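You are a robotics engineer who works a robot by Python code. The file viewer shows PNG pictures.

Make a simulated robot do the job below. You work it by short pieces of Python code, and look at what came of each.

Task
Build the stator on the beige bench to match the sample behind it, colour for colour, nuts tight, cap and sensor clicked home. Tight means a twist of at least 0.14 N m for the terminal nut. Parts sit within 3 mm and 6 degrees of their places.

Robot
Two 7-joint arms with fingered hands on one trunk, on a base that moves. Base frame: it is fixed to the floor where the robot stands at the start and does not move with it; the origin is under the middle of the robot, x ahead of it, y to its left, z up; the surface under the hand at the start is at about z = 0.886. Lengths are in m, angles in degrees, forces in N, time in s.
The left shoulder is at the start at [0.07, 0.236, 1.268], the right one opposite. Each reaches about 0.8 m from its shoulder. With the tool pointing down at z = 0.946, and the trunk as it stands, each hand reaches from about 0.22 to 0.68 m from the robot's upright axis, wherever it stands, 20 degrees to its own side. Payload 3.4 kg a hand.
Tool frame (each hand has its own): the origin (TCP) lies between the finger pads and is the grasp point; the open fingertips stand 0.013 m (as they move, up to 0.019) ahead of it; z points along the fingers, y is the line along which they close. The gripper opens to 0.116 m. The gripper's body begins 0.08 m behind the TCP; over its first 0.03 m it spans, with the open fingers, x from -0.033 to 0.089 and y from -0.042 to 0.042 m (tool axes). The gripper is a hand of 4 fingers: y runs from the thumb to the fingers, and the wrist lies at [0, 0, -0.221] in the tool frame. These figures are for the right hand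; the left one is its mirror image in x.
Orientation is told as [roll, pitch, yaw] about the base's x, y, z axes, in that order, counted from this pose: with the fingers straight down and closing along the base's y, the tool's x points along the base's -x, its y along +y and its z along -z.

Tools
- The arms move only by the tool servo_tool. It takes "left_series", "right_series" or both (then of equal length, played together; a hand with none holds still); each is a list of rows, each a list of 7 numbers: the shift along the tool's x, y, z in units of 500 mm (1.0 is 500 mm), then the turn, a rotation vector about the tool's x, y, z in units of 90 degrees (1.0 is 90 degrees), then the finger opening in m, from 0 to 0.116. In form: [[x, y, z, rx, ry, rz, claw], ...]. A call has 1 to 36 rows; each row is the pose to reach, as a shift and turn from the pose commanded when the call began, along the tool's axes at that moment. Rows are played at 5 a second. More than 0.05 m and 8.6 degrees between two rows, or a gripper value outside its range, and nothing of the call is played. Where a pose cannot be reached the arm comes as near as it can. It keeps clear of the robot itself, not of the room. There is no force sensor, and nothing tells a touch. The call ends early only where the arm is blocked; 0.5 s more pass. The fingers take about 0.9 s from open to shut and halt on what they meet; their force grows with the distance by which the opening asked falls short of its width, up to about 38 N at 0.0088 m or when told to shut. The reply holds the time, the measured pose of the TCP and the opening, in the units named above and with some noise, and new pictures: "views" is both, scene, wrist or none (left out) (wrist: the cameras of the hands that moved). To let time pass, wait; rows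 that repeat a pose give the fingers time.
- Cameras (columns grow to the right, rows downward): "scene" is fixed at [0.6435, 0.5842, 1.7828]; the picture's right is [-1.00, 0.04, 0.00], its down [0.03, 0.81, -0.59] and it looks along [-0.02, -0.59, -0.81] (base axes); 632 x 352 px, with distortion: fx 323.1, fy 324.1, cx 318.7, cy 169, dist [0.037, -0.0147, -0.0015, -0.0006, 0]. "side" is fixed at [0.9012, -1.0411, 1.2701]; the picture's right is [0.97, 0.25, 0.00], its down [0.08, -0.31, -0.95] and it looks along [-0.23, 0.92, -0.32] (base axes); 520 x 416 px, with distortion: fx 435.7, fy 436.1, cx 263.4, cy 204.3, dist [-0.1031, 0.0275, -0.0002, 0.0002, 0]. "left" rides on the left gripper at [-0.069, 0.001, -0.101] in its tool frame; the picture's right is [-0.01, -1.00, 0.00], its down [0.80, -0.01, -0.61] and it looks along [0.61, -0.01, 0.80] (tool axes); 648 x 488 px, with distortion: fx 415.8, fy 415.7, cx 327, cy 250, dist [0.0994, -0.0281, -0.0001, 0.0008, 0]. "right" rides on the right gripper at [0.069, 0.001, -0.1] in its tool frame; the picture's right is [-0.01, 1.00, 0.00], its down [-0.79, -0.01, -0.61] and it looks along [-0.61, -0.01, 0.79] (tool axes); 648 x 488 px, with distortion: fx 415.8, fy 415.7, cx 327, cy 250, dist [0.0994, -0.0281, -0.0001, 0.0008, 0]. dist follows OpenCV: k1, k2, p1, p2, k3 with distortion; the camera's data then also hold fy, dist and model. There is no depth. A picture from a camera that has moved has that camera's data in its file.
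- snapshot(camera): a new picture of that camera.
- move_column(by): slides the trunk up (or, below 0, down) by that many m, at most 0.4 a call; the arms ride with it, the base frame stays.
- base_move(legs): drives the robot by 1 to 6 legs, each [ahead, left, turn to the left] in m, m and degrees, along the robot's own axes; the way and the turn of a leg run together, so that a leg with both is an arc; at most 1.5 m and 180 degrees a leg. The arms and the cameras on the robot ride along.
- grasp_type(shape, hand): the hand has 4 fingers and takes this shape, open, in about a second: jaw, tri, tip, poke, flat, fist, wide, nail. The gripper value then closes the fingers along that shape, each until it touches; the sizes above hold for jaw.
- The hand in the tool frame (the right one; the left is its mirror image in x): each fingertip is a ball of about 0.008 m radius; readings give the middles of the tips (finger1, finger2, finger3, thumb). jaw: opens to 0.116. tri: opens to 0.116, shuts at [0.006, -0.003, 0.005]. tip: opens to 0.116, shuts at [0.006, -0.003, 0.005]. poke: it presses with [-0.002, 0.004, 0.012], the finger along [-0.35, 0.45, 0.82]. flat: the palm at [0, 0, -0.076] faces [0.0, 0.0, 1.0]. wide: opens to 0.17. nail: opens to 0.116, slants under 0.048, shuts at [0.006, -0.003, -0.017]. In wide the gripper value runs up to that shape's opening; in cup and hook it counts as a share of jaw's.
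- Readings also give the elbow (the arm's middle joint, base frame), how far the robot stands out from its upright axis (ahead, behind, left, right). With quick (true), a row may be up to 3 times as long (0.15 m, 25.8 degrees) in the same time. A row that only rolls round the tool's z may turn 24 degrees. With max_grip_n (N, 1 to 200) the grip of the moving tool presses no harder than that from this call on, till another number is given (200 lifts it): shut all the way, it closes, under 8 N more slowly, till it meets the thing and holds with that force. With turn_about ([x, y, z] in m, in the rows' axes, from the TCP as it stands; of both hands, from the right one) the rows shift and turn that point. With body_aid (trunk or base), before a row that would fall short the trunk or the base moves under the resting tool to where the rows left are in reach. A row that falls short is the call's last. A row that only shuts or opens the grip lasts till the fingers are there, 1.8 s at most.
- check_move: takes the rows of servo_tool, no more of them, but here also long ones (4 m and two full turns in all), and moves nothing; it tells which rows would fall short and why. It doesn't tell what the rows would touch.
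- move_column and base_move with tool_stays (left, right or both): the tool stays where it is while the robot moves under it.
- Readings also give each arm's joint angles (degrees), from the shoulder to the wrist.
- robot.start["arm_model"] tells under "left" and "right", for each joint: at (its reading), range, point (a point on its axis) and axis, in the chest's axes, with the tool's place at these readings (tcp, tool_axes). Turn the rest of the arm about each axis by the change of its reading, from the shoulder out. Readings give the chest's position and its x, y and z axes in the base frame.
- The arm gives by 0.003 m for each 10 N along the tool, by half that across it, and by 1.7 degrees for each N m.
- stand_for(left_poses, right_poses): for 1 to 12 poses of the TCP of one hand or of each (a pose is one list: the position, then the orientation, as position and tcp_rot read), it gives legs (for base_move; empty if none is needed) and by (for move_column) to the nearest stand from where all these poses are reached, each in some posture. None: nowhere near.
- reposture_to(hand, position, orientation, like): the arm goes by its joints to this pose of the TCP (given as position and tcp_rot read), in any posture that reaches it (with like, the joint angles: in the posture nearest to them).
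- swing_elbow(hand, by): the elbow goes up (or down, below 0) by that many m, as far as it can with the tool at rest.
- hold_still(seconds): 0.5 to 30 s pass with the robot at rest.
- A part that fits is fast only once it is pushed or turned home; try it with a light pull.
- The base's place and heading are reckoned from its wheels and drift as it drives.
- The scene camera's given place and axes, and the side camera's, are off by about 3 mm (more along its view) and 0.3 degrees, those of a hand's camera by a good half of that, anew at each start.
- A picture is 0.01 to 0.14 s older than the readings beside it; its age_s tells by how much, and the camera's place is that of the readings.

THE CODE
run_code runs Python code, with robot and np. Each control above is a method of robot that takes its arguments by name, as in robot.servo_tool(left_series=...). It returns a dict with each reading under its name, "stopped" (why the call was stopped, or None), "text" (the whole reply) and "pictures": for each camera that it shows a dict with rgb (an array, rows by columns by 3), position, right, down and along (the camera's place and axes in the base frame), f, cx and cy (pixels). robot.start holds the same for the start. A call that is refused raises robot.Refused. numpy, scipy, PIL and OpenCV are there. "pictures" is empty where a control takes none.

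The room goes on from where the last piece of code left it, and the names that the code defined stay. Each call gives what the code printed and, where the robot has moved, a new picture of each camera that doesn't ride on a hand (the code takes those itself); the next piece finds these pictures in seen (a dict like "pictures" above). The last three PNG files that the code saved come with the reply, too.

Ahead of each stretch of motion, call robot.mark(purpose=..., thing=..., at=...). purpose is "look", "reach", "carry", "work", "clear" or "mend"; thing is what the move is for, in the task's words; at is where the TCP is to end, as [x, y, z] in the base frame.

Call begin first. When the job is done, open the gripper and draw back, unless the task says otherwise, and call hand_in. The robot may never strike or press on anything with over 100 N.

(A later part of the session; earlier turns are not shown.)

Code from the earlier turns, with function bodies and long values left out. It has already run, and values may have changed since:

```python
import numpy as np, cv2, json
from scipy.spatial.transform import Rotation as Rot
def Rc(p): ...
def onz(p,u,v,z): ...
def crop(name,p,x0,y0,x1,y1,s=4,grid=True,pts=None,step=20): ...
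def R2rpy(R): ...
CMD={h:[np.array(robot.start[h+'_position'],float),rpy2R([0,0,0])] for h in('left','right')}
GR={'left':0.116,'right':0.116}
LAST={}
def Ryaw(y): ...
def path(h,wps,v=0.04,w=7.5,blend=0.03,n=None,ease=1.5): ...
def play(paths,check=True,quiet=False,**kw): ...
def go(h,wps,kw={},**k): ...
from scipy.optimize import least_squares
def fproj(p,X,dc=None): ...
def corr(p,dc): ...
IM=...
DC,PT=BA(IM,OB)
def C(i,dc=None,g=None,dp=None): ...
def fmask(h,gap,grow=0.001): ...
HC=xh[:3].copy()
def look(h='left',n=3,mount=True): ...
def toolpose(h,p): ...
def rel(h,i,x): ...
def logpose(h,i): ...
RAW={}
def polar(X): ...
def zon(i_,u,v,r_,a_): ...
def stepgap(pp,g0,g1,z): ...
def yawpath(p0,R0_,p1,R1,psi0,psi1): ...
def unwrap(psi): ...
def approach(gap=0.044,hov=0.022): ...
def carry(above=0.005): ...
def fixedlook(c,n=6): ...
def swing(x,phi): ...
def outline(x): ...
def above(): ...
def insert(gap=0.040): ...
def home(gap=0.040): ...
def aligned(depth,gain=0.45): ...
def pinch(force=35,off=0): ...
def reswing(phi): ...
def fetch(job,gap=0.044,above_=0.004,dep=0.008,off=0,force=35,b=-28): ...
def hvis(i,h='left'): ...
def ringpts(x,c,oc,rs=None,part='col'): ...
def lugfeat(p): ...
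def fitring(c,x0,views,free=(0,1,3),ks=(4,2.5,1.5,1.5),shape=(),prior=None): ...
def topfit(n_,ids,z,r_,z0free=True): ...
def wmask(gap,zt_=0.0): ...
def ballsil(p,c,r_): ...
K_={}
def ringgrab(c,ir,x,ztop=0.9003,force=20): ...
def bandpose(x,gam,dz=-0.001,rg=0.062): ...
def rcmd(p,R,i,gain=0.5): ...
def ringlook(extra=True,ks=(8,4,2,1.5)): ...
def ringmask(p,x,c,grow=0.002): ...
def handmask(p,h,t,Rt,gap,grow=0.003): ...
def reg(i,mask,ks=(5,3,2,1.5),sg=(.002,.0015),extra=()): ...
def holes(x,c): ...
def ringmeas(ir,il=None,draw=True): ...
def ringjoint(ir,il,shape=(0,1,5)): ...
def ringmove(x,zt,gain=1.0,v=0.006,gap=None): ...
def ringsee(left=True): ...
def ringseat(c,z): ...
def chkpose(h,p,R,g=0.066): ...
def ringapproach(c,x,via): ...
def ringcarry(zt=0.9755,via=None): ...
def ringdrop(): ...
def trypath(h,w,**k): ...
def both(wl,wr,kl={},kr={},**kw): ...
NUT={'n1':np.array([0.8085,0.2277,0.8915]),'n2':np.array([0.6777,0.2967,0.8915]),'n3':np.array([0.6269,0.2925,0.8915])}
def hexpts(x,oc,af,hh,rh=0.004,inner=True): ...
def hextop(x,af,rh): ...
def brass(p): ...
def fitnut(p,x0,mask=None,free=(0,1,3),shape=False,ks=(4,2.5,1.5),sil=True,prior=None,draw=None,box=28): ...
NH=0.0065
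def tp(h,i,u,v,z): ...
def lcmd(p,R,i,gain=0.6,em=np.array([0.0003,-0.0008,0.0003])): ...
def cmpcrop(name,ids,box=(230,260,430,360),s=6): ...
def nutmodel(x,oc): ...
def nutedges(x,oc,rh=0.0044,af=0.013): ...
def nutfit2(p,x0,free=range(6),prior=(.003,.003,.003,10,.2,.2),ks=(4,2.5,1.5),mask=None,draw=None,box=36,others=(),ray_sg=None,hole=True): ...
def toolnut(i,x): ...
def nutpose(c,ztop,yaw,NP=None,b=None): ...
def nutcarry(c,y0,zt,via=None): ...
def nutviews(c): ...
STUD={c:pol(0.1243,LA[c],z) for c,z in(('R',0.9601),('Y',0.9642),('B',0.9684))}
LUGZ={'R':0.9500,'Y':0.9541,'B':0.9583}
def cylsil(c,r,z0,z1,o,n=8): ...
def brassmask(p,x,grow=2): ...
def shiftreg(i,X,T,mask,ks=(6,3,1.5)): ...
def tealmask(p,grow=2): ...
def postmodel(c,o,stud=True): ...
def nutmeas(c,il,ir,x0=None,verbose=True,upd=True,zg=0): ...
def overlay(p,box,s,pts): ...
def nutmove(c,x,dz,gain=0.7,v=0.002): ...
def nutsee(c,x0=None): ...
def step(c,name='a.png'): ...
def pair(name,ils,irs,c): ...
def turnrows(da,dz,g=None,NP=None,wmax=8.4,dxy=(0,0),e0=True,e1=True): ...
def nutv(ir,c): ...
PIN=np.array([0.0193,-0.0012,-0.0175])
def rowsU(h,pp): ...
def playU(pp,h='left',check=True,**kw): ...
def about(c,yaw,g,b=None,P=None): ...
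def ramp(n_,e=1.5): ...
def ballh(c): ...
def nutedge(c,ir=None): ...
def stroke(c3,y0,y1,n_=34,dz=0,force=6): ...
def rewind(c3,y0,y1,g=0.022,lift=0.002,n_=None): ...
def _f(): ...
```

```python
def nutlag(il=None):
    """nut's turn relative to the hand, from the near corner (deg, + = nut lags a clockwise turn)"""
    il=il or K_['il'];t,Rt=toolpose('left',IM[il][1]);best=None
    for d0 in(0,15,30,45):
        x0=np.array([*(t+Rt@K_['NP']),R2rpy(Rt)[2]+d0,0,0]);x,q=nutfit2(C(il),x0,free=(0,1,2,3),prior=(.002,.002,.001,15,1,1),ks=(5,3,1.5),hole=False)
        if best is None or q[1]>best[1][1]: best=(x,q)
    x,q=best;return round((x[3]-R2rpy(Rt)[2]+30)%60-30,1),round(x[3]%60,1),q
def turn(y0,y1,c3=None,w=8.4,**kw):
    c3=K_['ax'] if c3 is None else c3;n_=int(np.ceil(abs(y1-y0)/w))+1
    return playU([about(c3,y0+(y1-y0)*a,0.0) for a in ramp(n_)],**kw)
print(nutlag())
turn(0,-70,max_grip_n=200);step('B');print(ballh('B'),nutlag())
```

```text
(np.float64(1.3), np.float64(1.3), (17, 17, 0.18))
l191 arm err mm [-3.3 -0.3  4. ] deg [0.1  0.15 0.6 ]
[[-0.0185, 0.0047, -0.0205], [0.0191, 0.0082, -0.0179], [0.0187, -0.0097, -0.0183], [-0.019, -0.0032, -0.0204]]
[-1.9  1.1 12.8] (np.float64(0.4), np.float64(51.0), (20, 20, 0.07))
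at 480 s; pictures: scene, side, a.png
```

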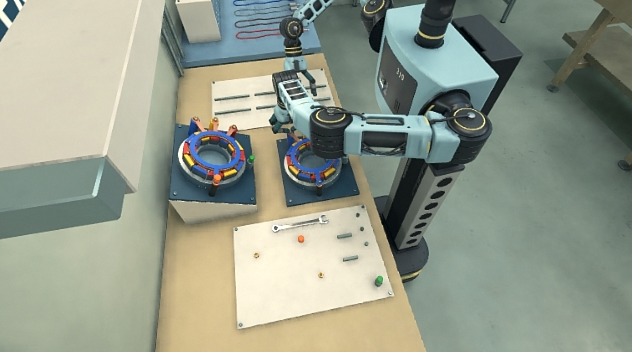

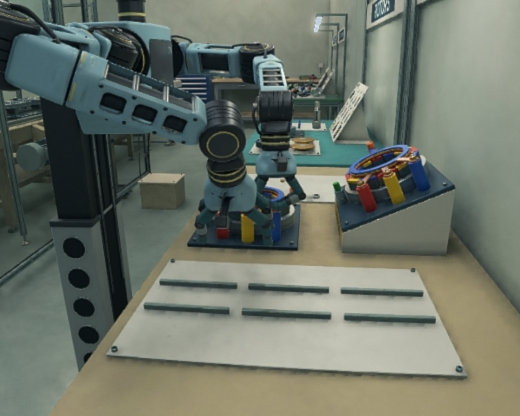

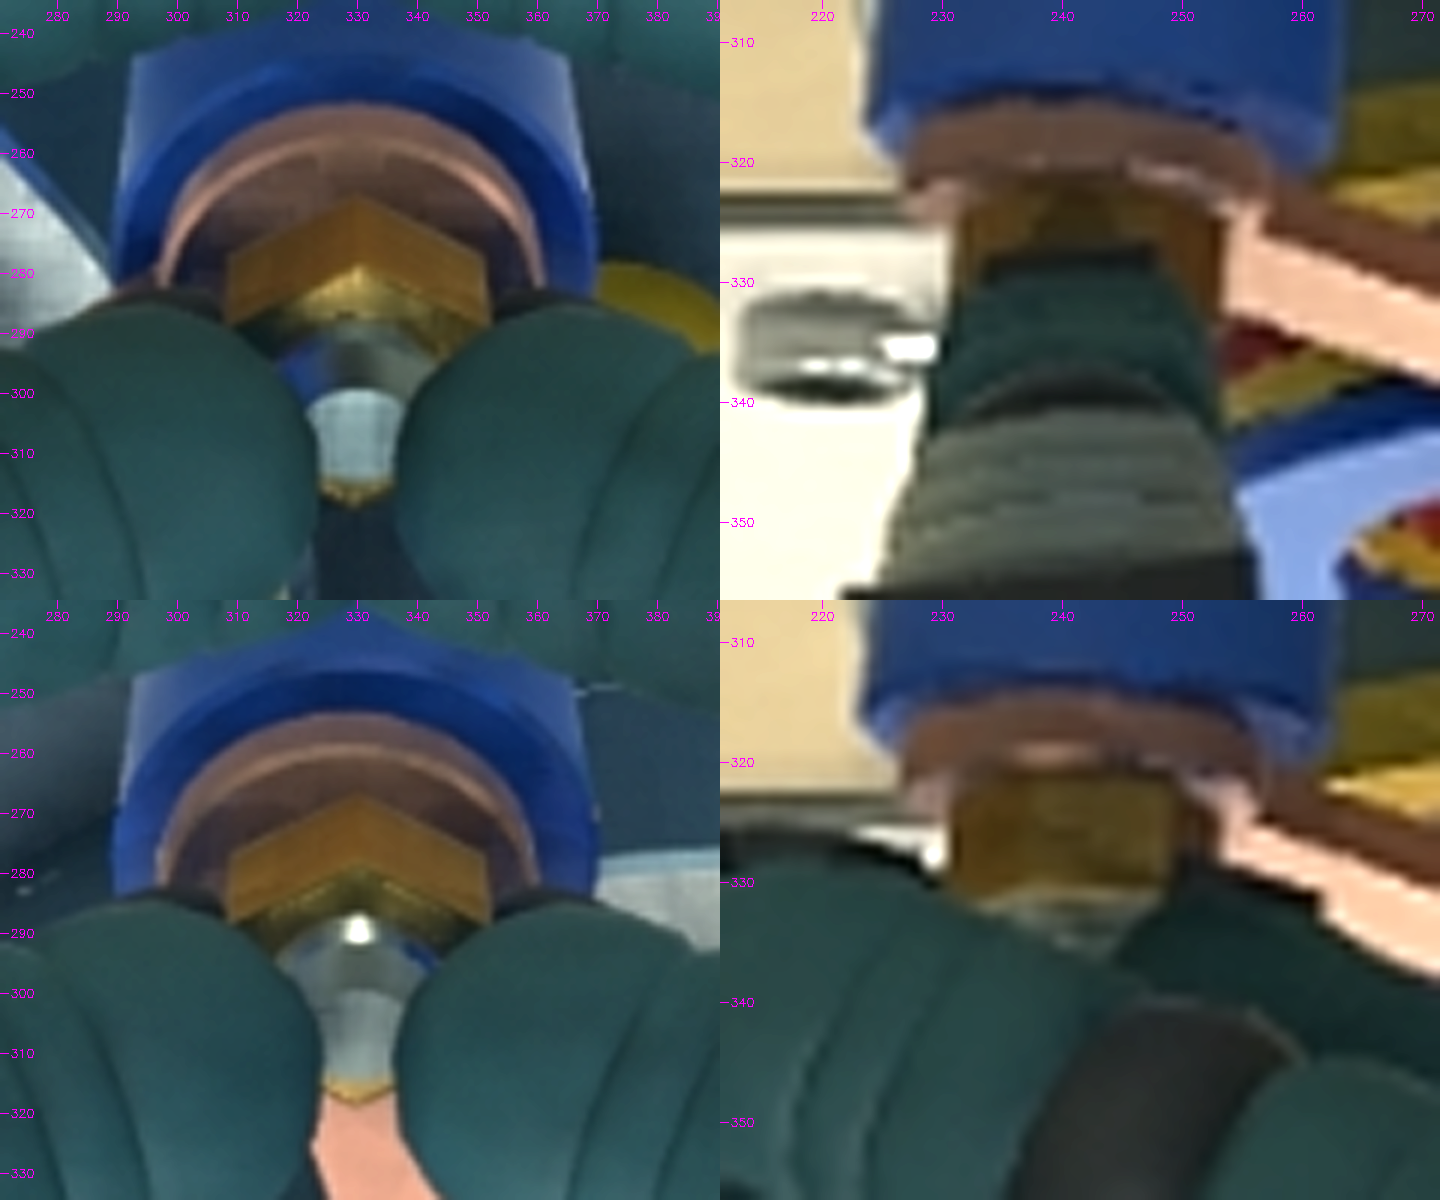

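```python
turn(-70,-95,w=6);step('B');print(ballh('B'),nutlag(),LAST['left_tcp_rot'],LAST['left_joint angles'])
```

```text
l193 arm err mm [-2.9  0.3  3.5] deg [-0.14  0.22  0.43]
[[-0.0185, 0.0047, -0.0205], [0.0191, 0.0082, -0.0179], [0.0187, -0.0097, -0.0183], [-0.019, -0.0032, -0.0204]]
[-1.4  1.9 12.2] (np.float64(0.4), np.float64(25.9), (20, 19, 0.16)) [-0.3, -7.6, -94.6] [86.9, -13.8, -105.0, 71.2, -85.0, 68.6, -112.8]
at 481 s; pictures: scene, side, a.png
```

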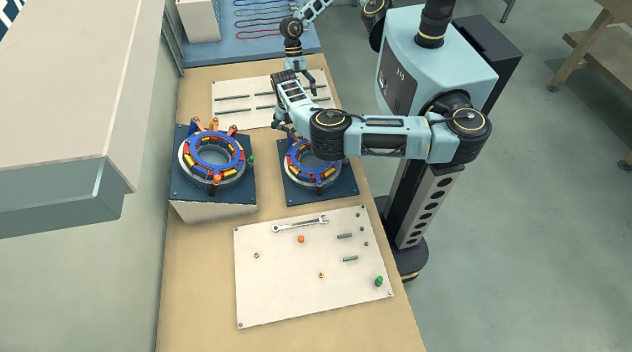

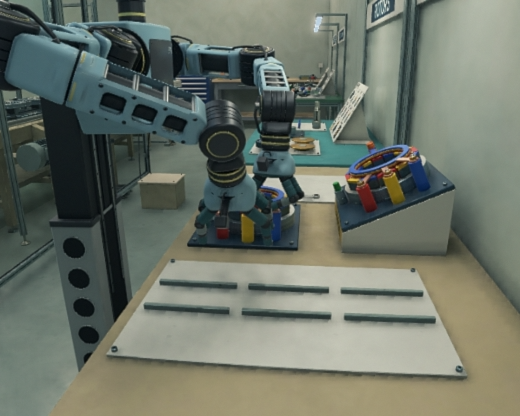

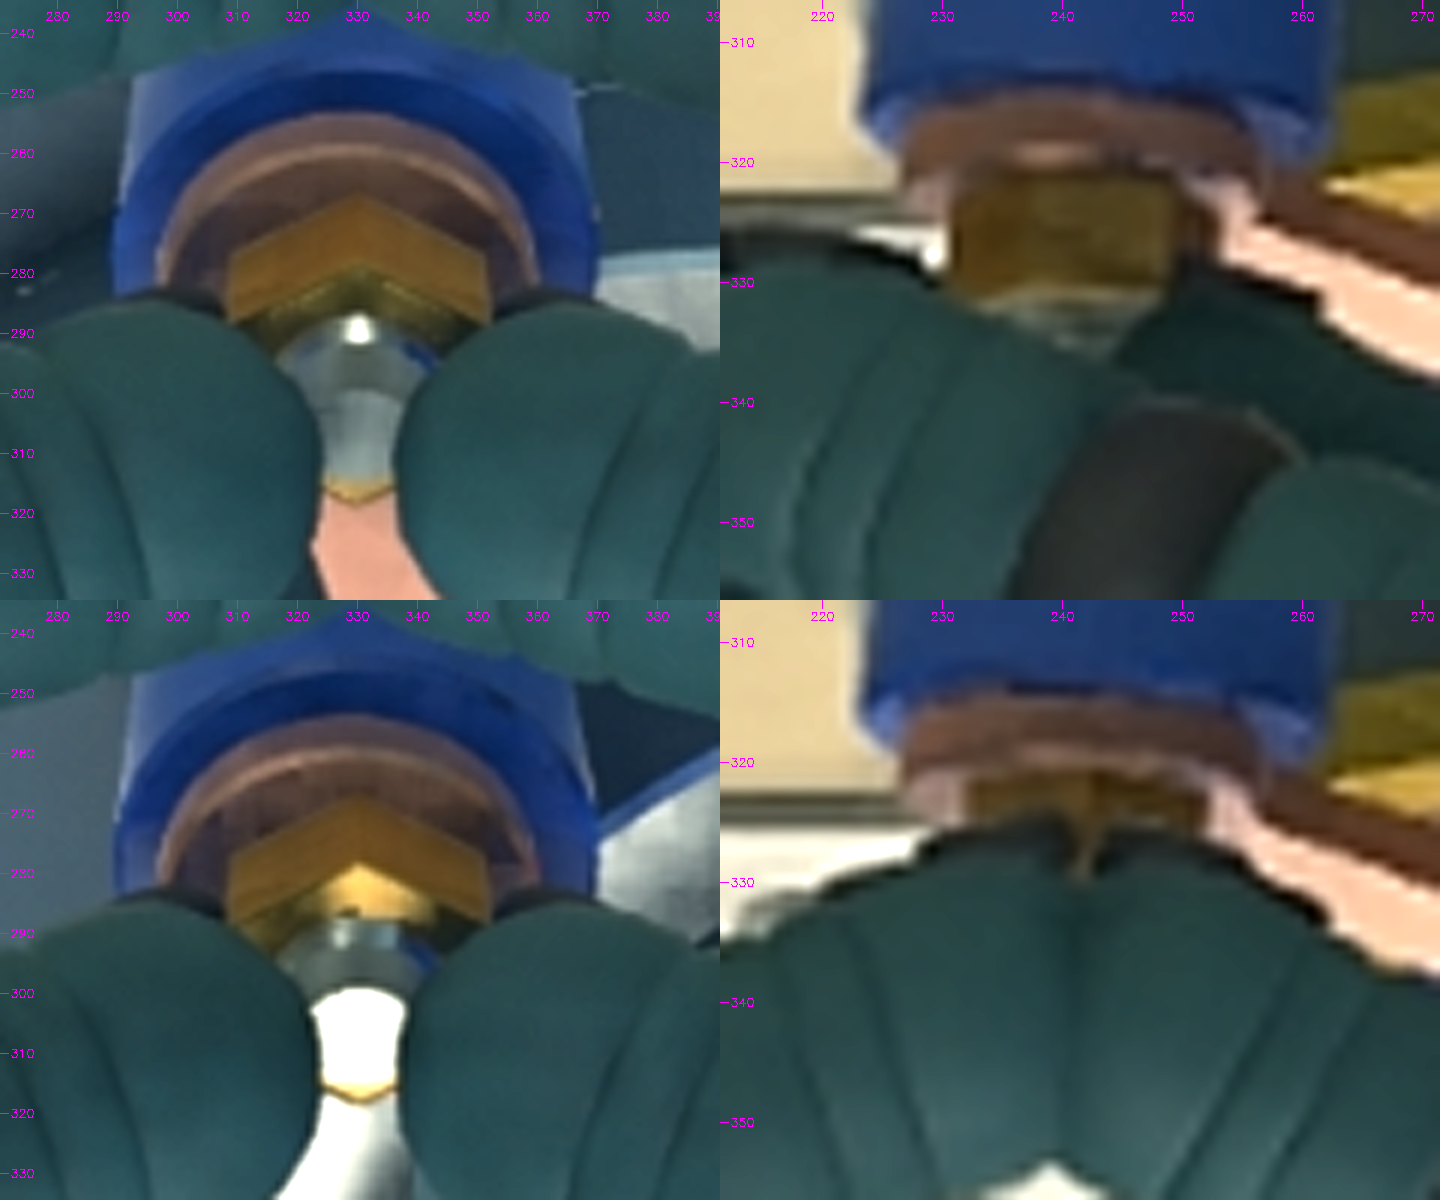

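```python
turn(-95,-145,w=7);step('B');print(ballh('B'),nutlag(),LAST['left_tcp_rot'],LAST['left_joint angles'])
```

```text
l195 arm err mm [-2.8 -1.5  4.8] deg [0.05 0.03 0.71]
[[-0.0185, 0.0047, -0.0205], [0.0194, 0.0098, -0.0168], [0.0191, -0.0111, -0.0174], [-0.019, -0.0032, -0.0204]]
[-1.4  0.2 13.5] (np.float64(20.1), np.float64(55.8), (18, 15, 0.25)) [-0.2, -7.4, -144.3] [85.1, -14.7, -103.1, 68.9, -82.8, 75.1, -164.2]
at 483 s; pictures: scene, side, a.png
```

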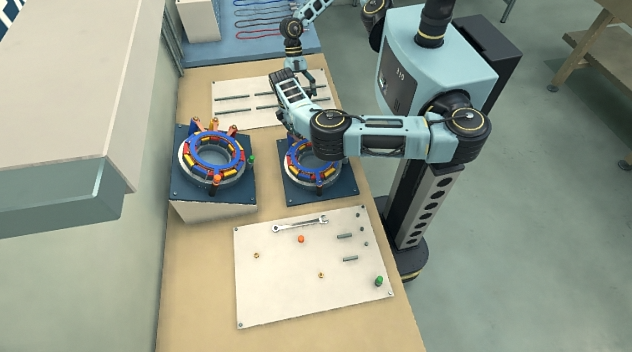

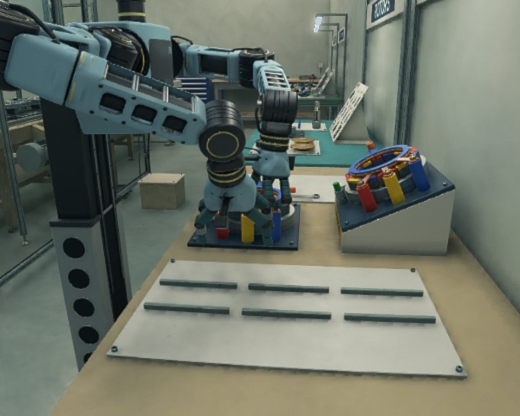

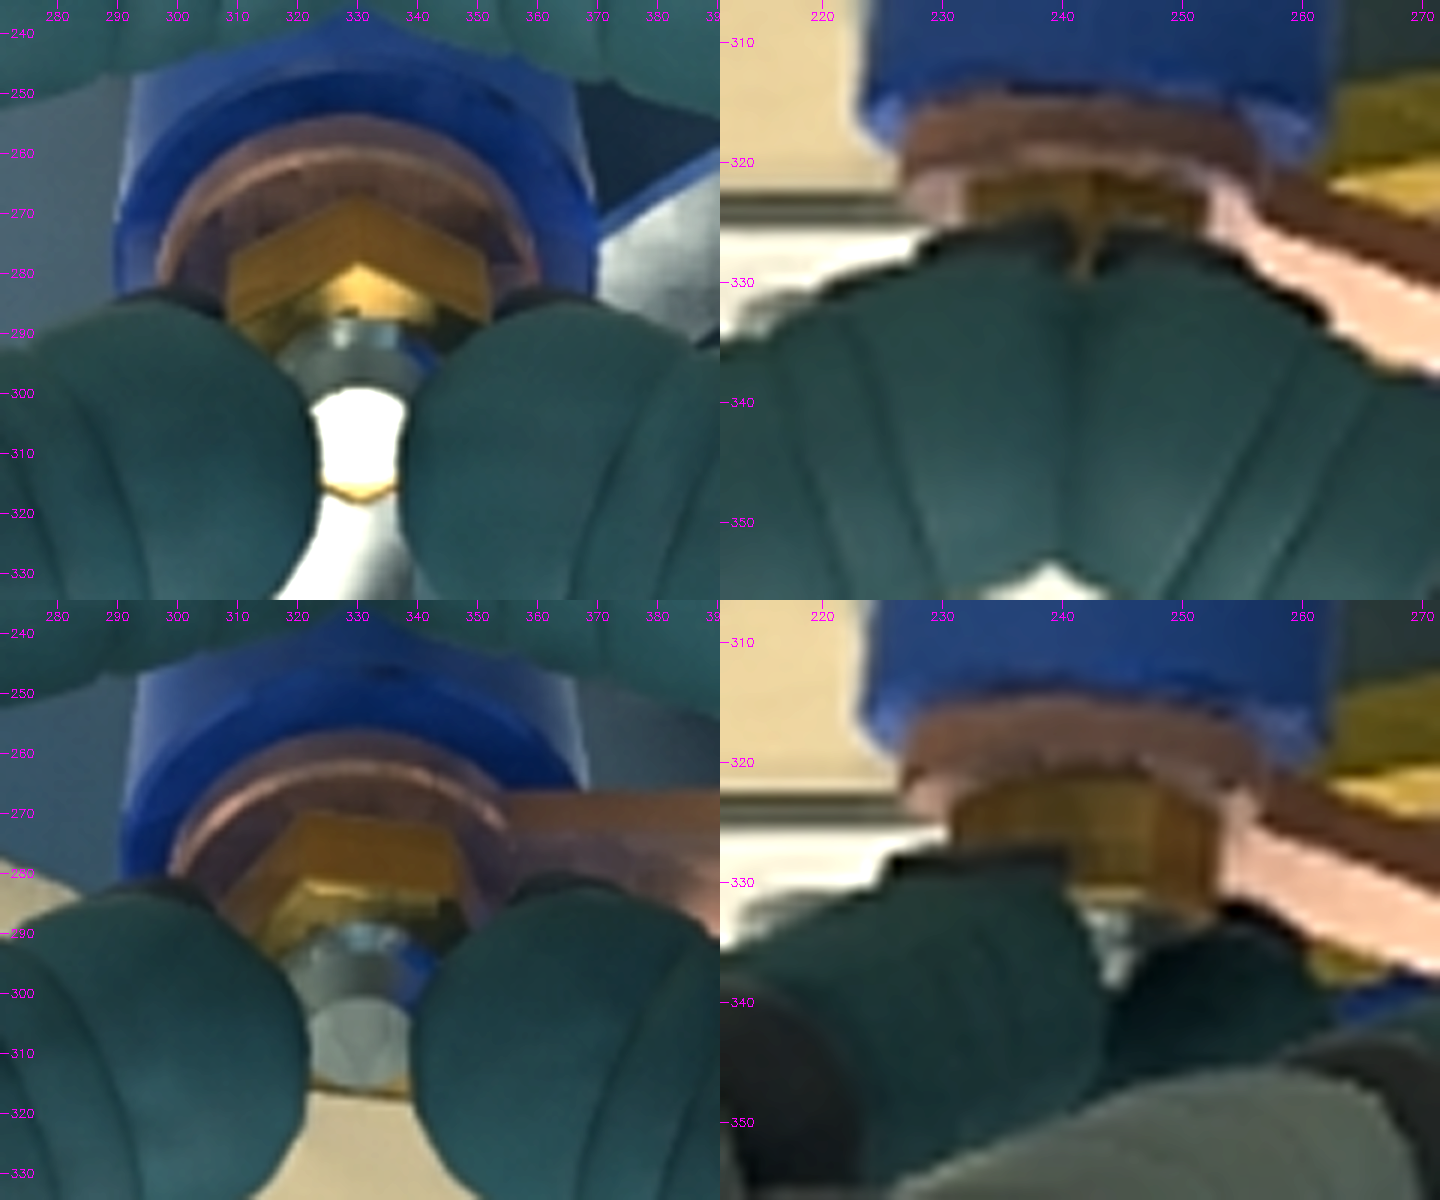

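```python
def yawerr(n_=12):
    a=[]
    for k in range(n_):
        r=robot.snapshot(camera='left');p=r['pictures']['left'];t,Rt=toolpose('left',p);a.append([*(t-CMD['left'][0])*1000,*np.degrees(Rot.from_matrix(Rt@CMD['left'][1].T).as_rotvec())])
    a=np.array(a);return a.mean(0).round(2),a.std(0).round(2)
def flowpose(i0,i1):
    """small motion of the left camera between two pictures, from the still scene"""
    p0=corr(RAW.get(i0,IM[i0][1]),DC['left']);g0=cv2.cvtColor(IM[i0][1]['rgb'].astype(np.uint8),cv2.COLOR_RGB2GRAY);g1=cv2.cvtColor(IM[i1][1]['rgb'].astype(np.uint8),cv2.COLOR_RGB2GRAY)
    m=~(fmask('left',0.0,0.012)|fmask('left',0.03,0.012)|tealmask(IM[i0][1],10)|tealmask(IM[i1][1],10));m[330:]=False
    q0=cv2.goodFeaturesToTrack(g0,300,0.01,6,mask=m.astype(np.uint8));q1,st,_=cv2.calcOpticalFlowPyrLK(g0,g1,q0,None,winSize=(15,15));q0=q0[st[:,0]>0,0];q1=q1[st[:,0]>0,0]
    def X3(u,v):
        X=onz(p0,u,v,0.955);r=np.linalg.norm(X[:2]-HC[:2]);near=min(np.linalg.norm(X[:2]-STUD[c][:2]) for c in'RYB')
        return X if (0.05<r<0.088 or near<0.02) else onz(p0,u,v,0.892)
    X=np.array([X3(*q) for q in q0]);s=least_squares(lambda y:np.concatenate([(fproj(p0,X,y)-fproj(p0,X)-(q1-q0)).ravel(),y/np.array([.003]*3+[.002]*3)*0.1]),np.zeros(6),loss='cauchy',f_scale=0.2,x_scale=0.001)
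    return np.degrees(Rc(p0).T@s.x[:3]).round(2),(Rc(p0).T@s.x[3:]*1000).round(2),len(X),np.median(np.abs(s.fun)).round(2)
def _f():
    print(yawerr());i0=look('left',4)
    robot.mark(purpose='clear',thing='terminal nut',at=[float(v) for v in CMD['left'][0]])
    play({'left':[(CMD['left'][0],CMD['left'][1],0.024)]},check=False,quiet=True)
    step('B');print(yawerr());print(flowpose(i0,K_['il']),ballh('B'))
    t,Rt=toolpose('left',IM[K_['il']][1]);x,q=nutfit2(C(K_['il']),[*STUD['B'][:2],LUGZ['B']+NH,55.8,0,0],free=(0,1,3),prior=(.002,.002,.001,15,1,1),ks=(6,3,1.5),hole=False);print(x.round(4),q)
    crop('b.png',C(K_['il']),0,0,648,488,2)
_f()
```

```text
(array([-2.81, -1.54,  4.77,  0.05,  0.03,  0.71]), array([0., 0., 0., 0., 0., 0.]))
l198 arm err mm [-2.8 -0.7  2.6] deg [0.01 0.16 0.14]
[[-0.0194, 0.0202, -0.0182], [0.0192, 0.0198, -0.0171], [0.0192, -0.0213, -0.0167], [-0.0182, -0.0201, -0.0176]]
(array([-2.85, -0.74,  2.55,  0.01,  0.16,  0.14]), array([0., 0., 0., 0., 0., 0.]))
(array([ 0.22, -0.01, -0.54]), array([ 0.22,  0.58, -2.39]), 83, np.float64(0.69)) [-1.3  0.8 11.2]
[ 0.7073 -0.1785  0.9648 59.2546  0.      0.    ] (50, 47, 0.1)
at 485 s; pictures: scene, side, a.png, b.png
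```

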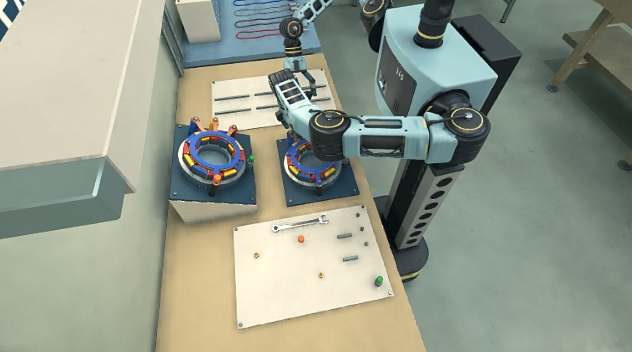

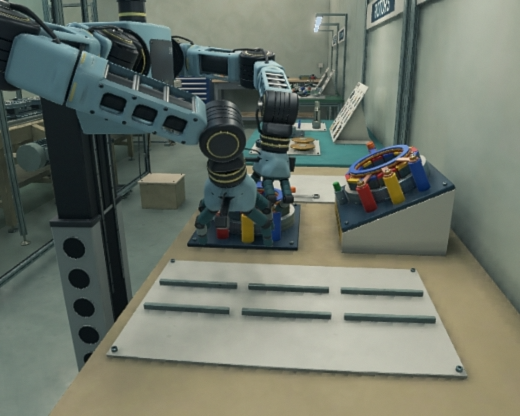

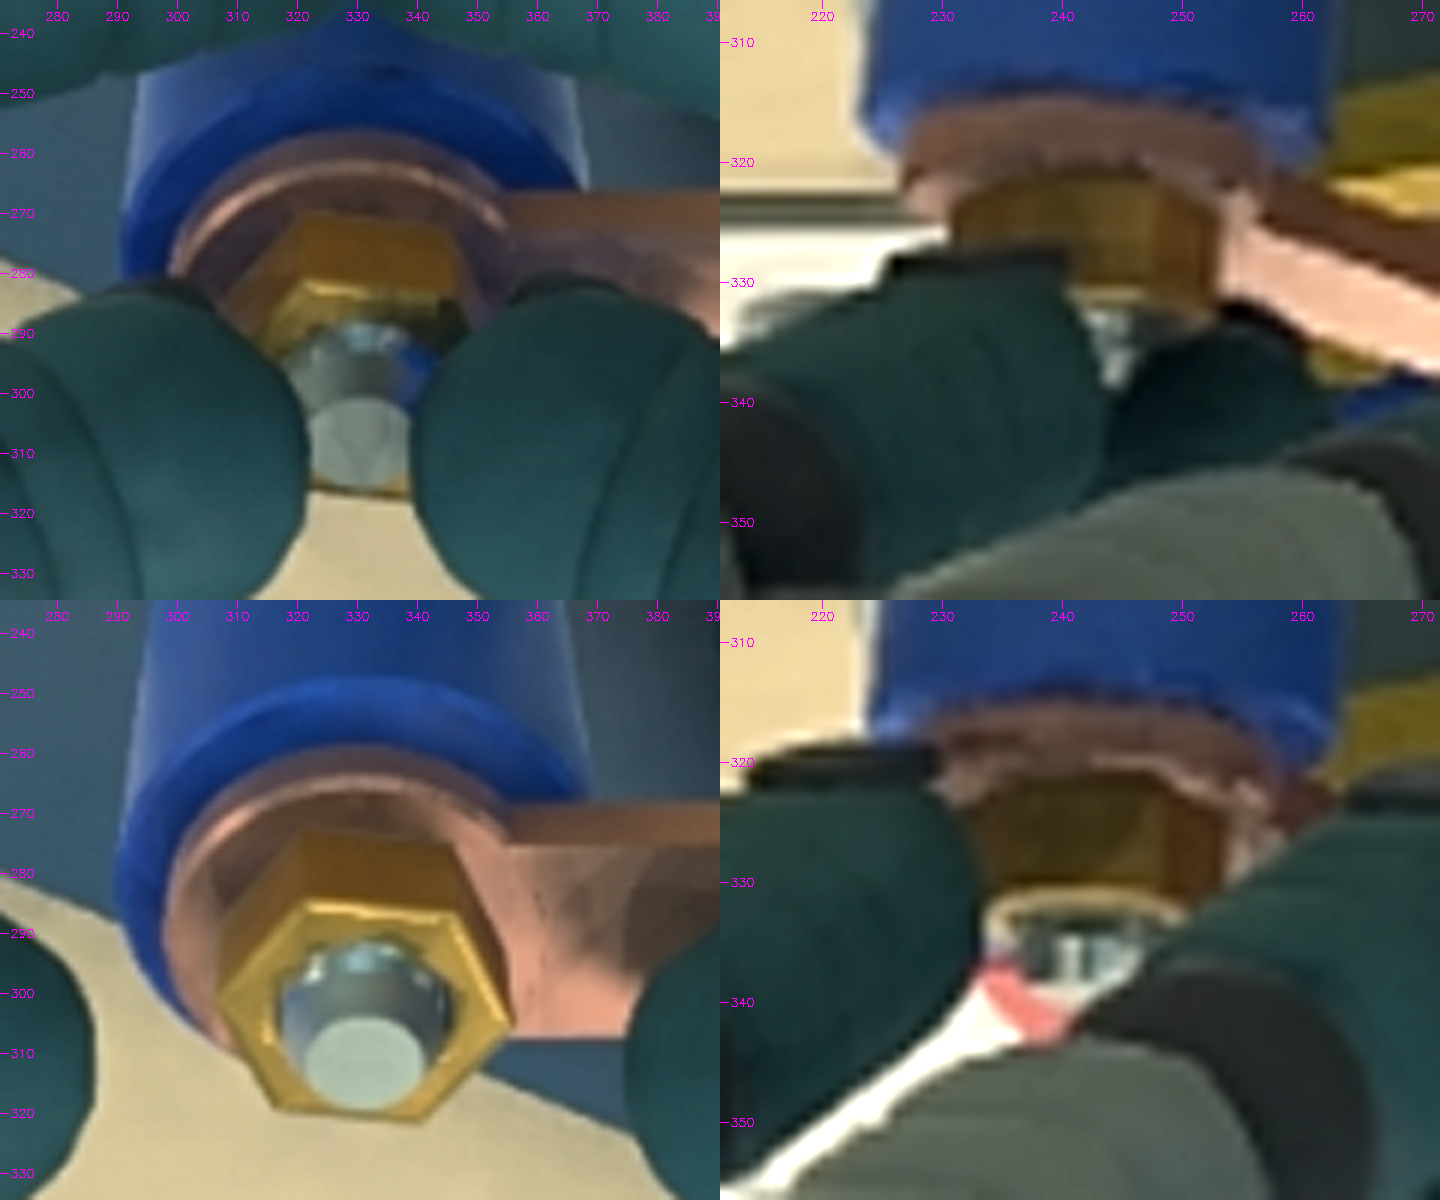

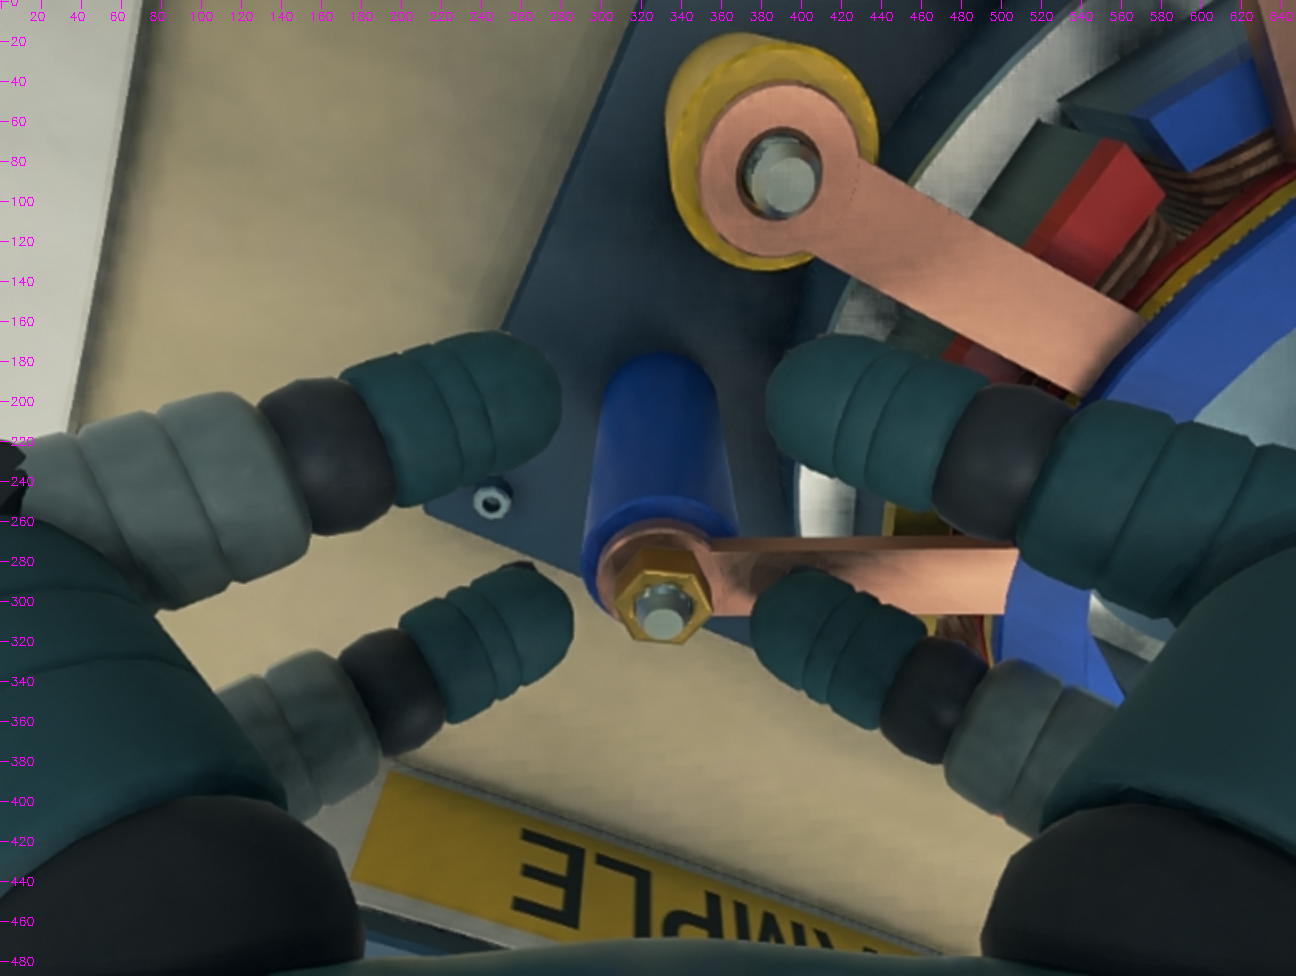

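```python
def nutreach(nm,y0,y1=100):
    n=NUT[nm];robot.mark(purpose='reach',thing='terminal nut',at=[float(v) for v in about([n[0],n[1],0.8957],y1,0,-5)[0]])
    c0=CMD['left'][0]+CMD['left'][1]@PIN;a=np.array([c0[0],c0[1],1.005]);b=np.array([n[0],n[1],0.93]);W=[]
    for cc,f,v in((a,0.0,0.02),(a*0.6+0.4*np.array([n[0],n[1],1.02]),0.4,0.04),(a*0.2+0.8*np.array([n[0],n[1],0.99]),0.8,0.04),(b+[0,0,0.025],0.97,0.035),(b,1,0.02)):
        p,Rk,_=about(cc,y0+(y1-y0)*f,0,-7.5 if f<0.5 else -5);W.append((p,Rk,0.023 if f>0 else GR['left'],v))
    pp=path('left',W,w=12,blend=0.03,ease=2)
    for k in range(len(pp)): pp[k]=(pp[k][0],pp[k][1],GR['left'] if abs(GR['left']-0.023)<0.003 else pp[k][2])
    r=playU(pp,quick=True);print(len(pp),r['left_joint angles'])
    il=look('left',4);logpose('left',il);K_['il']=il;p=C(il);best=None
    for d0 in(0,20,40):
        x,q,_=fitnut(p,[n[0],n[1],0.893,y1+d0,0,0],ks=(8,5,3,1.5))
        if best is None or q[1]>best[1][1]: best=(x,q)
    x,q,sh=fitnut(p,best[0],shape=True,draw='a.png');x[3]=(x[3]-y1+30)%60-30+y1;print(x.round(4),q,sh.round(4));K_['nut']=x;return x
xn=nutreach('n3',-145)
```

```text
25 [95.1, 72.7, -121.2, 113.9, -103.8, 68.5, 42.1]
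l200 arm err mm [-1.  -0.7  1.6] deg [-0.17 -0.09 -0.14]
[  0.6269   0.2929   0.893  124.1167   0.       0.    ] (55, 55, 0.13) [0.0127 0.0062 0.0044]
at 491 s; pictures: scene, side, a.png
```

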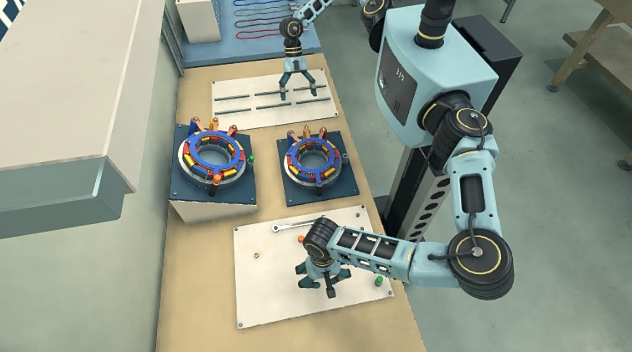

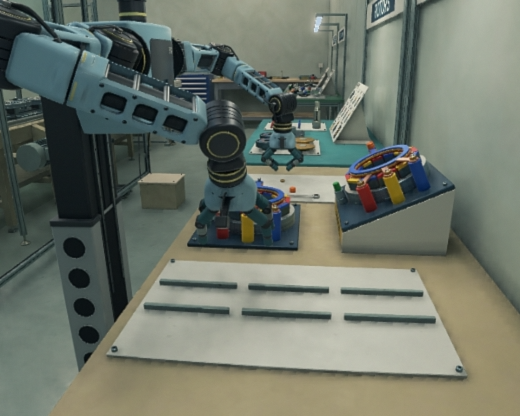

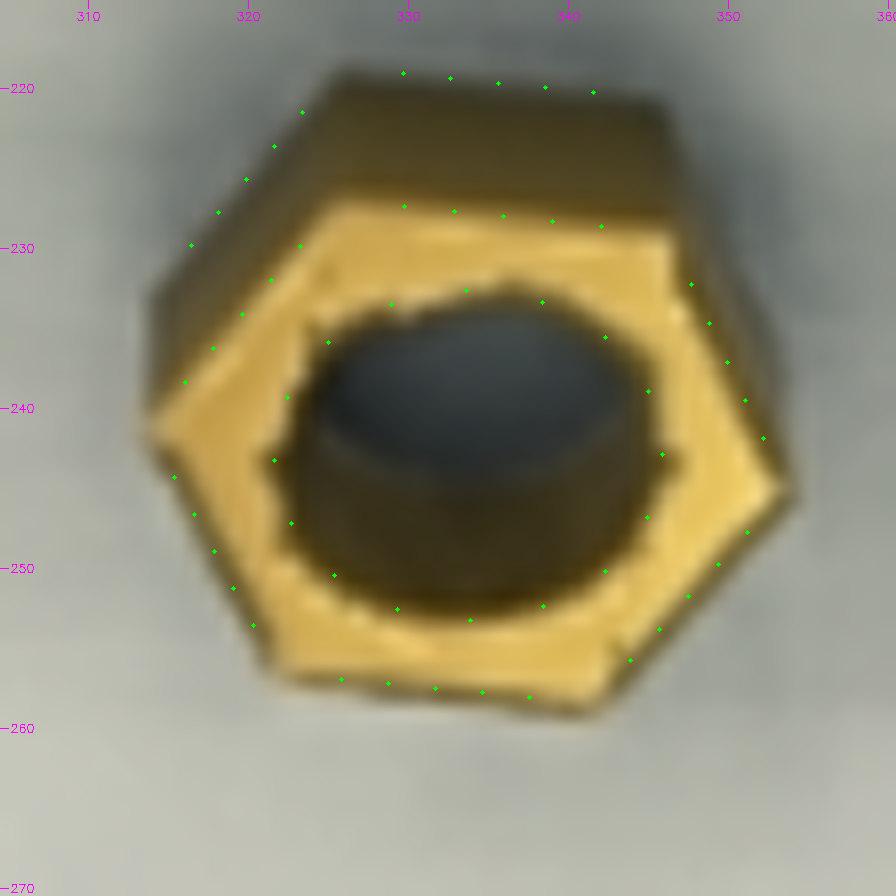

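```python
def nutdown():
    x=K_['nut'];il=K_['il'];p,Rl,_=about([x[0],x[1],0.8950],x[3],0,-5);p,Rl=lcmd(p,Rl,il,0.5,np.array([-0.0008,-0.001,0.0008]))
    go('left',[(p+[0,0,0.012],Rl,None,0.02),(p,Rl,None,0.004)],blend=0.003,kw=dict(quiet=True));print(LAST['left_fingertips'])
    i2=look('left',4);t,Rt=logpose('left',i2);K_['il']=i2
    x,q,sh=fitnut(C(i2),x,ks=(6,3,1.5),shape=True);print(x.round(4),q,'in tool',((x[:3]-t)@Rt).round(4),'pinch at',(t+Rt@PIN).round(4));K_['nut']=x
    cmpcrop('a.png',['l154',i2]);return (x[:3]-t)@Rt
nutdown()
```

```text
[[-0.0194, 0.0202, -0.0182], [0.0192, 0.0198, -0.0171], [0.019, -0.0193, -0.0173], [-0.0182, -0.0201, -0.0176]]
l201 arm err mm [-0.6 -1.6  1.2] deg [-0.25  0.19 -0.  ]
[  0.6262   0.2944   0.893  124.2844   0.       0.    ] (33, 33, 0.08) in tool [ 0.0171 -0.0015 -0.0153] pinch at [0.6273 0.2922 0.895 ]
at 493 s; pictures: scene, side, a.png
```

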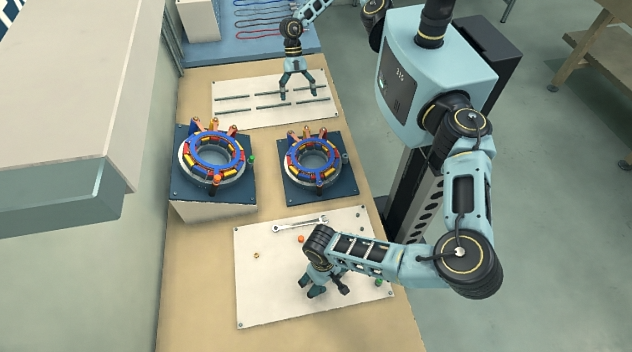

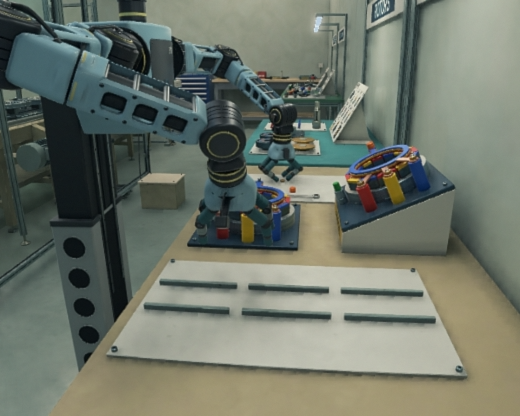

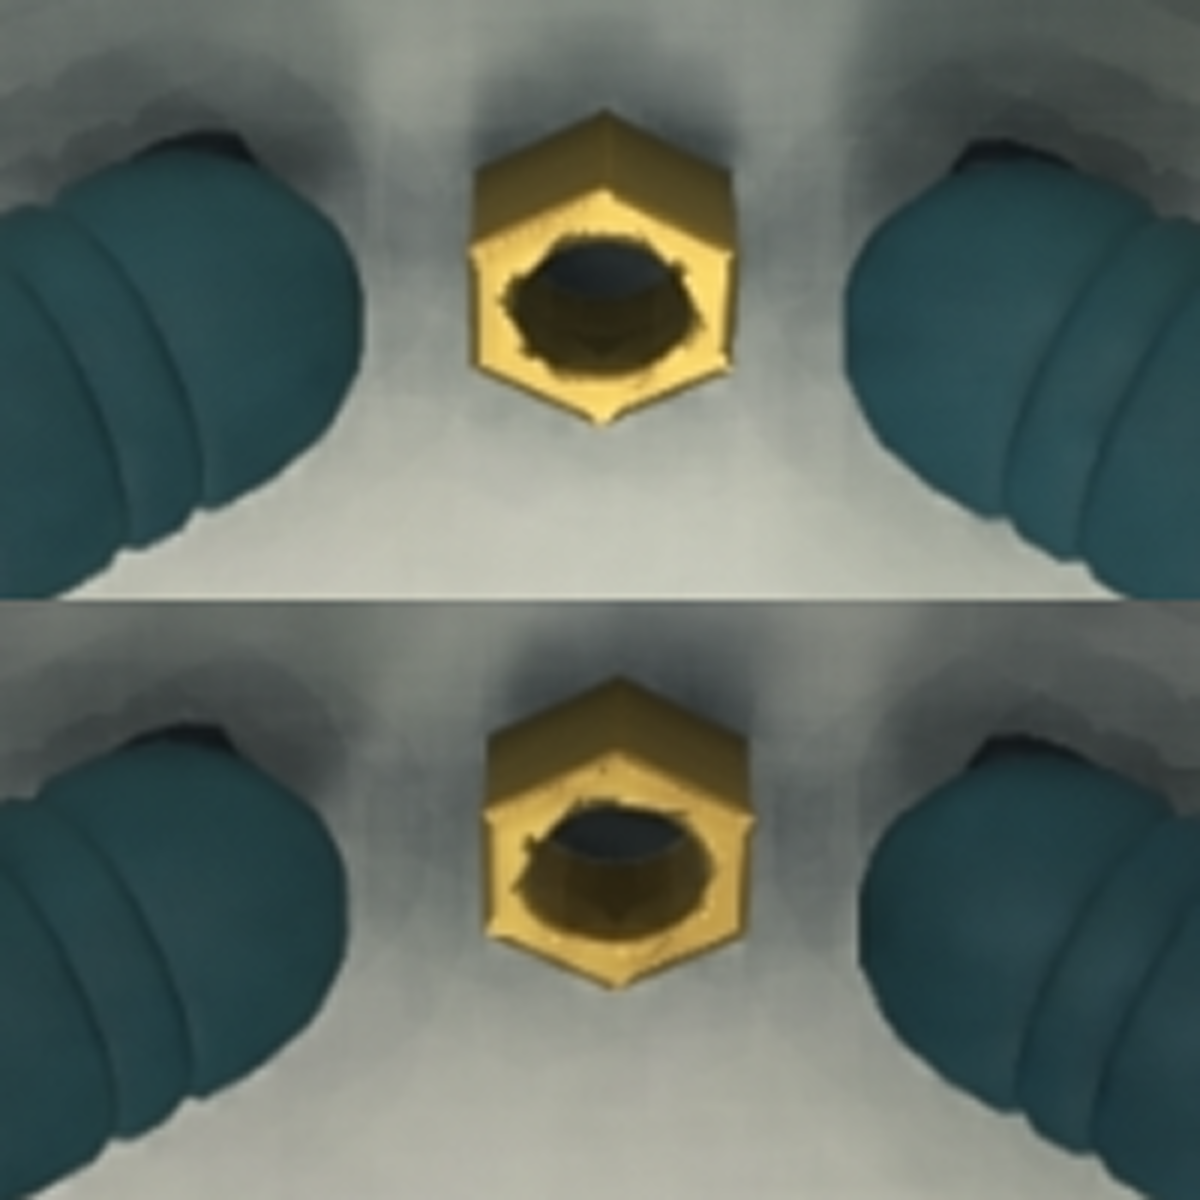

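```python
def nutsize(i,yaw):
    t,Rt=toolpose('left',IM[i][1]);p=C(i);im=p['rgb'].astype(float);f=brass(p);m=(f>60);m[:250]=0;m[345:]=0;m[:,:300]=0;m[:,365:]=0;v,u=np.where(m)
    c=t+Rt@tp('left',i,u.mean(),v.mean(),-0.0147);x,q,sh=fitnut(p,[*c,yaw,0,0],shape=True,ks=(6,3,1.5,1.5));a=(x[:3]-t)@Rt;o=(p['position']-t)@Rt
    return a.round(4),sh.round(5),q
for i,y in(('l152',106.4),('l153',106.4),('l154',106.4),(K_['il'],124.2)): print(i,nutsize(i,y))
```

```text
l152 (array([ 0.0184, -0.0016, -0.0147]), array([0.01206, 0.00647, 0.00432]), (50, 50, 0.13))
l153 (array([ 0.0199, -0.002 , -0.0148]), array([0.01225, 0.00659, 0.0044 ]), (47, 47, 0.15))
l154 (array([ 0.0199, -0.0009, -0.0148]), array([0.01241, 0.00667, 0.00447]), (48, 46, 0.15))
l201 (array([ 0.0176, -0.0015, -0.0148]), array([0.01234, 0.00668, 0.00449]), (33, 33, 0.08))
at 493 s; pictures: none, as the robot has not moved
```

```python
def nutpick(c,d):
    Rl=CMD['left'][1];pl=CMD['left'][0]+Ryaw(R2rpy(Rl)[2])@np.array(d);g=GR['left'];il=K_['il']
    play({'left':[(pl,Rl,g),(pl,Rl,0.0),(pl,Rl,0.0)]},check=False,quiet=True,max_grip_n=5);im=look('left',2);print(LAST['left_fingertips'])
    robot.mark(purpose='carry',thing='terminal nut',at=[float(v) for v in STUD[c]])
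    play({'left':[(pl+[0,0,z],Rl,0.0) for z in(0.004,0.012,0.020,0.028)]},check=False,quiet=True);print(LAST['left_fingertips'])
    i2=look('left',4);t,Rt=logpose('left',i2);K_['il']=i2;cmpcrop('a.png',[im,i2])
    x,q=nutfit2(C(i2),[*(t+Rt@[0.0203,-0.0012,-0.011]),R2rpy(Rt)[2],0,0],prior=(.002,.002,.0007,8,.1,.1),ks=(6,3,1.5));print(q,toolnut(i2,x));return rel('left',i2,x)
rl_=nutpick('Y',[-0.0015,-0.0005,0.0004])
```

```text
[[-0.0189, 0.0069, -0.0186], [0.0193, 0.0116, -0.019], [0.0193, -0.0117, -0.0192], [-0.019, -0.0049, -0.0181]]
[[-0.0187, 0.0078, -0.0179], [0.0195, 0.0105, -0.0194], [0.0195, -0.0095, -0.0197], [-0.0193, -0.0033, -0.0185]]
l203 arm err mm [-1.  -2.   0.8] deg [-0.3   0.09 -0.11]
(49, 45, 0.12) (array([ 0.0206, -0.0006, -0.0101]), 'down axis deg', array([ 6.1, -1.1]), 'corner', np.float64(-1.0))
at 496 s; pictures: scene, side, a.png
```

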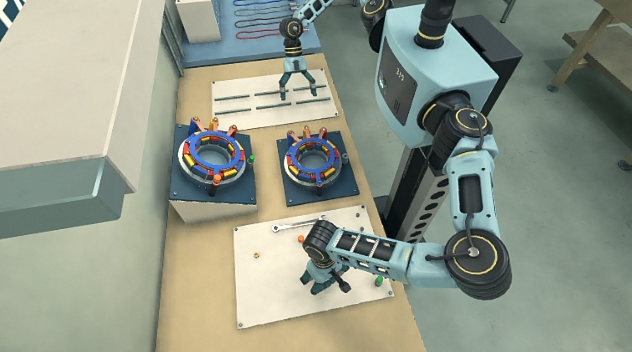

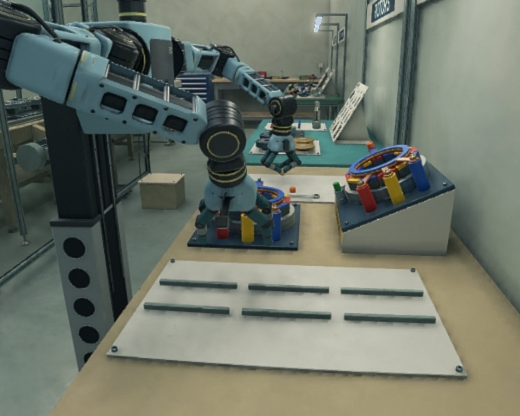

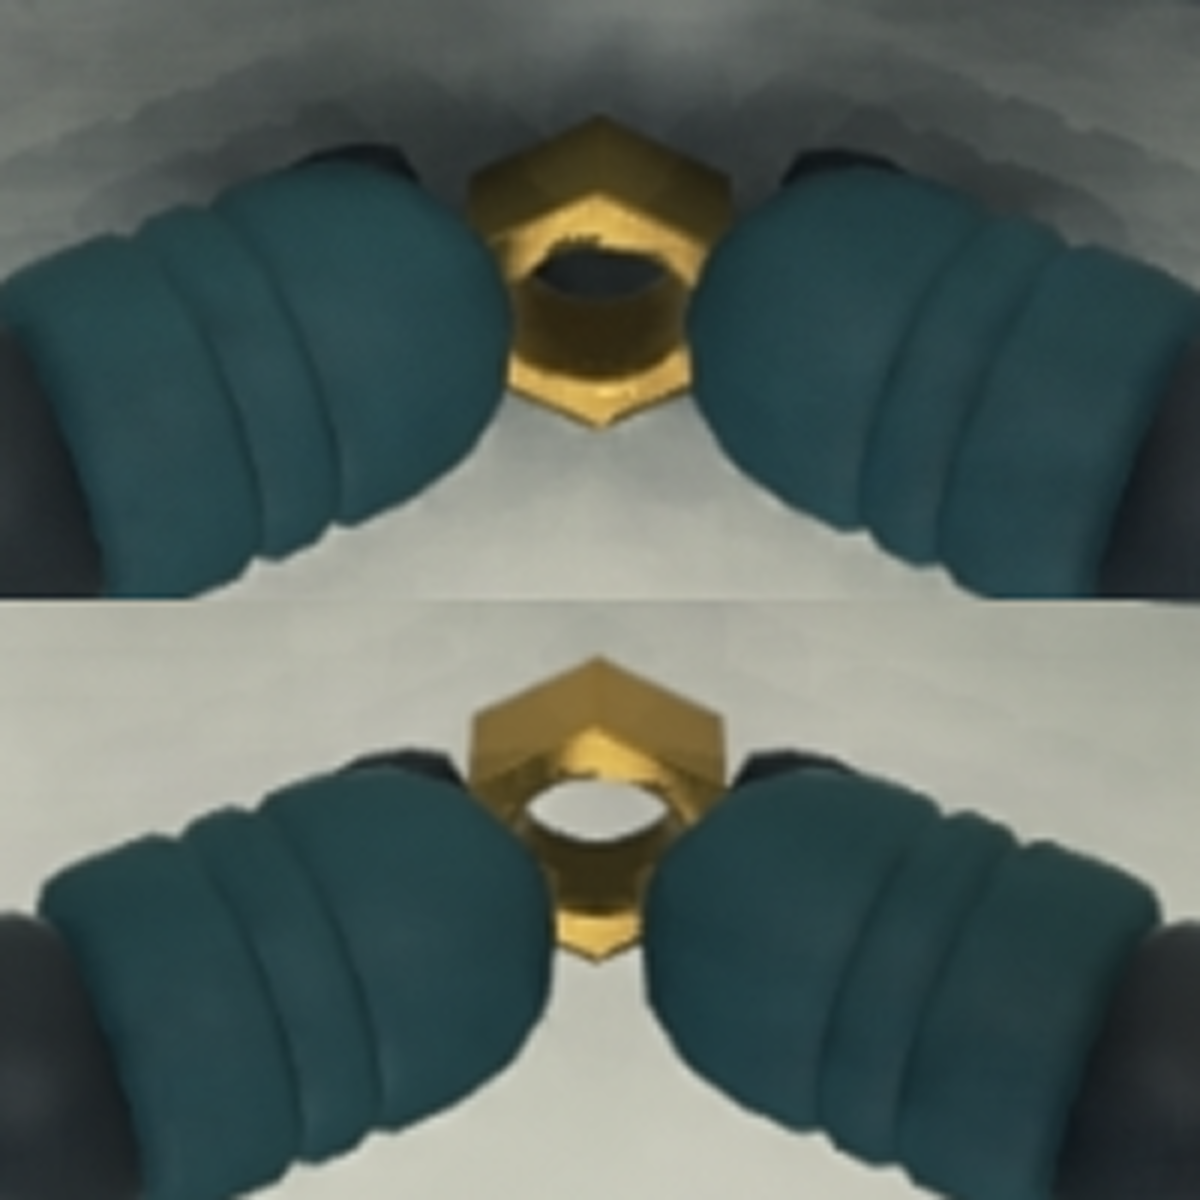

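```python
K_['NP']=np.array([0.0203,-0.0007,-0.0103])
def _f():
    p0,Rs=CMD['left']
    for c in'YR':
      for y0,y1 in((190,-150),(180,-160),(170,-170)):
        p,Rl=nutpose(STUD[c],STUD[c][2]+0.008,y0);pm,Rm=nutpose(p0*0.5+0.5*STUD[c],1.01,150)
        P=[(pm,Rm,0),(p+[0,0,0.02],Rl,0),(p,Rl,0)]+[about([*STUD[c][:2],LUGZ[c]+0.01],y,0) for y in np.arange(y0-10,y1-1,-10)][::1][1::2]
        P.append(about([*STUD[c][:2],LUGZ[c]+0.01],y1,0))
        cc=robot.check_move(left_series=rowsU('left',P));print(c,y0,y1,len(P),cc['text'].split('\n')[0][:160])
_f()
```

```text
Y 190 -150 21 left hand would fall short: row 2, 3 (row 2: the arm would meet the robot's body; short by 0.009 m and 1.0 degrees; another posture of the arm reaches the last 
Y 180 -160 21 every row is in reach
Y 170 -170 21 left hand would fall short: row 20, 21 (row 20: joint 7 at its end (1 is at the shoulder); short by 0.003 m and 7.0 degrees; another posture of the arm reaches 
R 190 -150 21 left hand would fall short: row 2, 3, 4, 5 (row 2: the arm would meet the robot's body; short by 0.041 m and 6.0 degrees; another posture of the arm reaches the
R 180 -160 21 left hand would fall short: row 2, 3, 4 (row 2: the arm would meet the robot's body; short by 0.013 m and 1.0 degrees; another posture of the arm reaches the la
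R 170 -170 21 every row is in reach
at 496 s; pictures: scene, side
```

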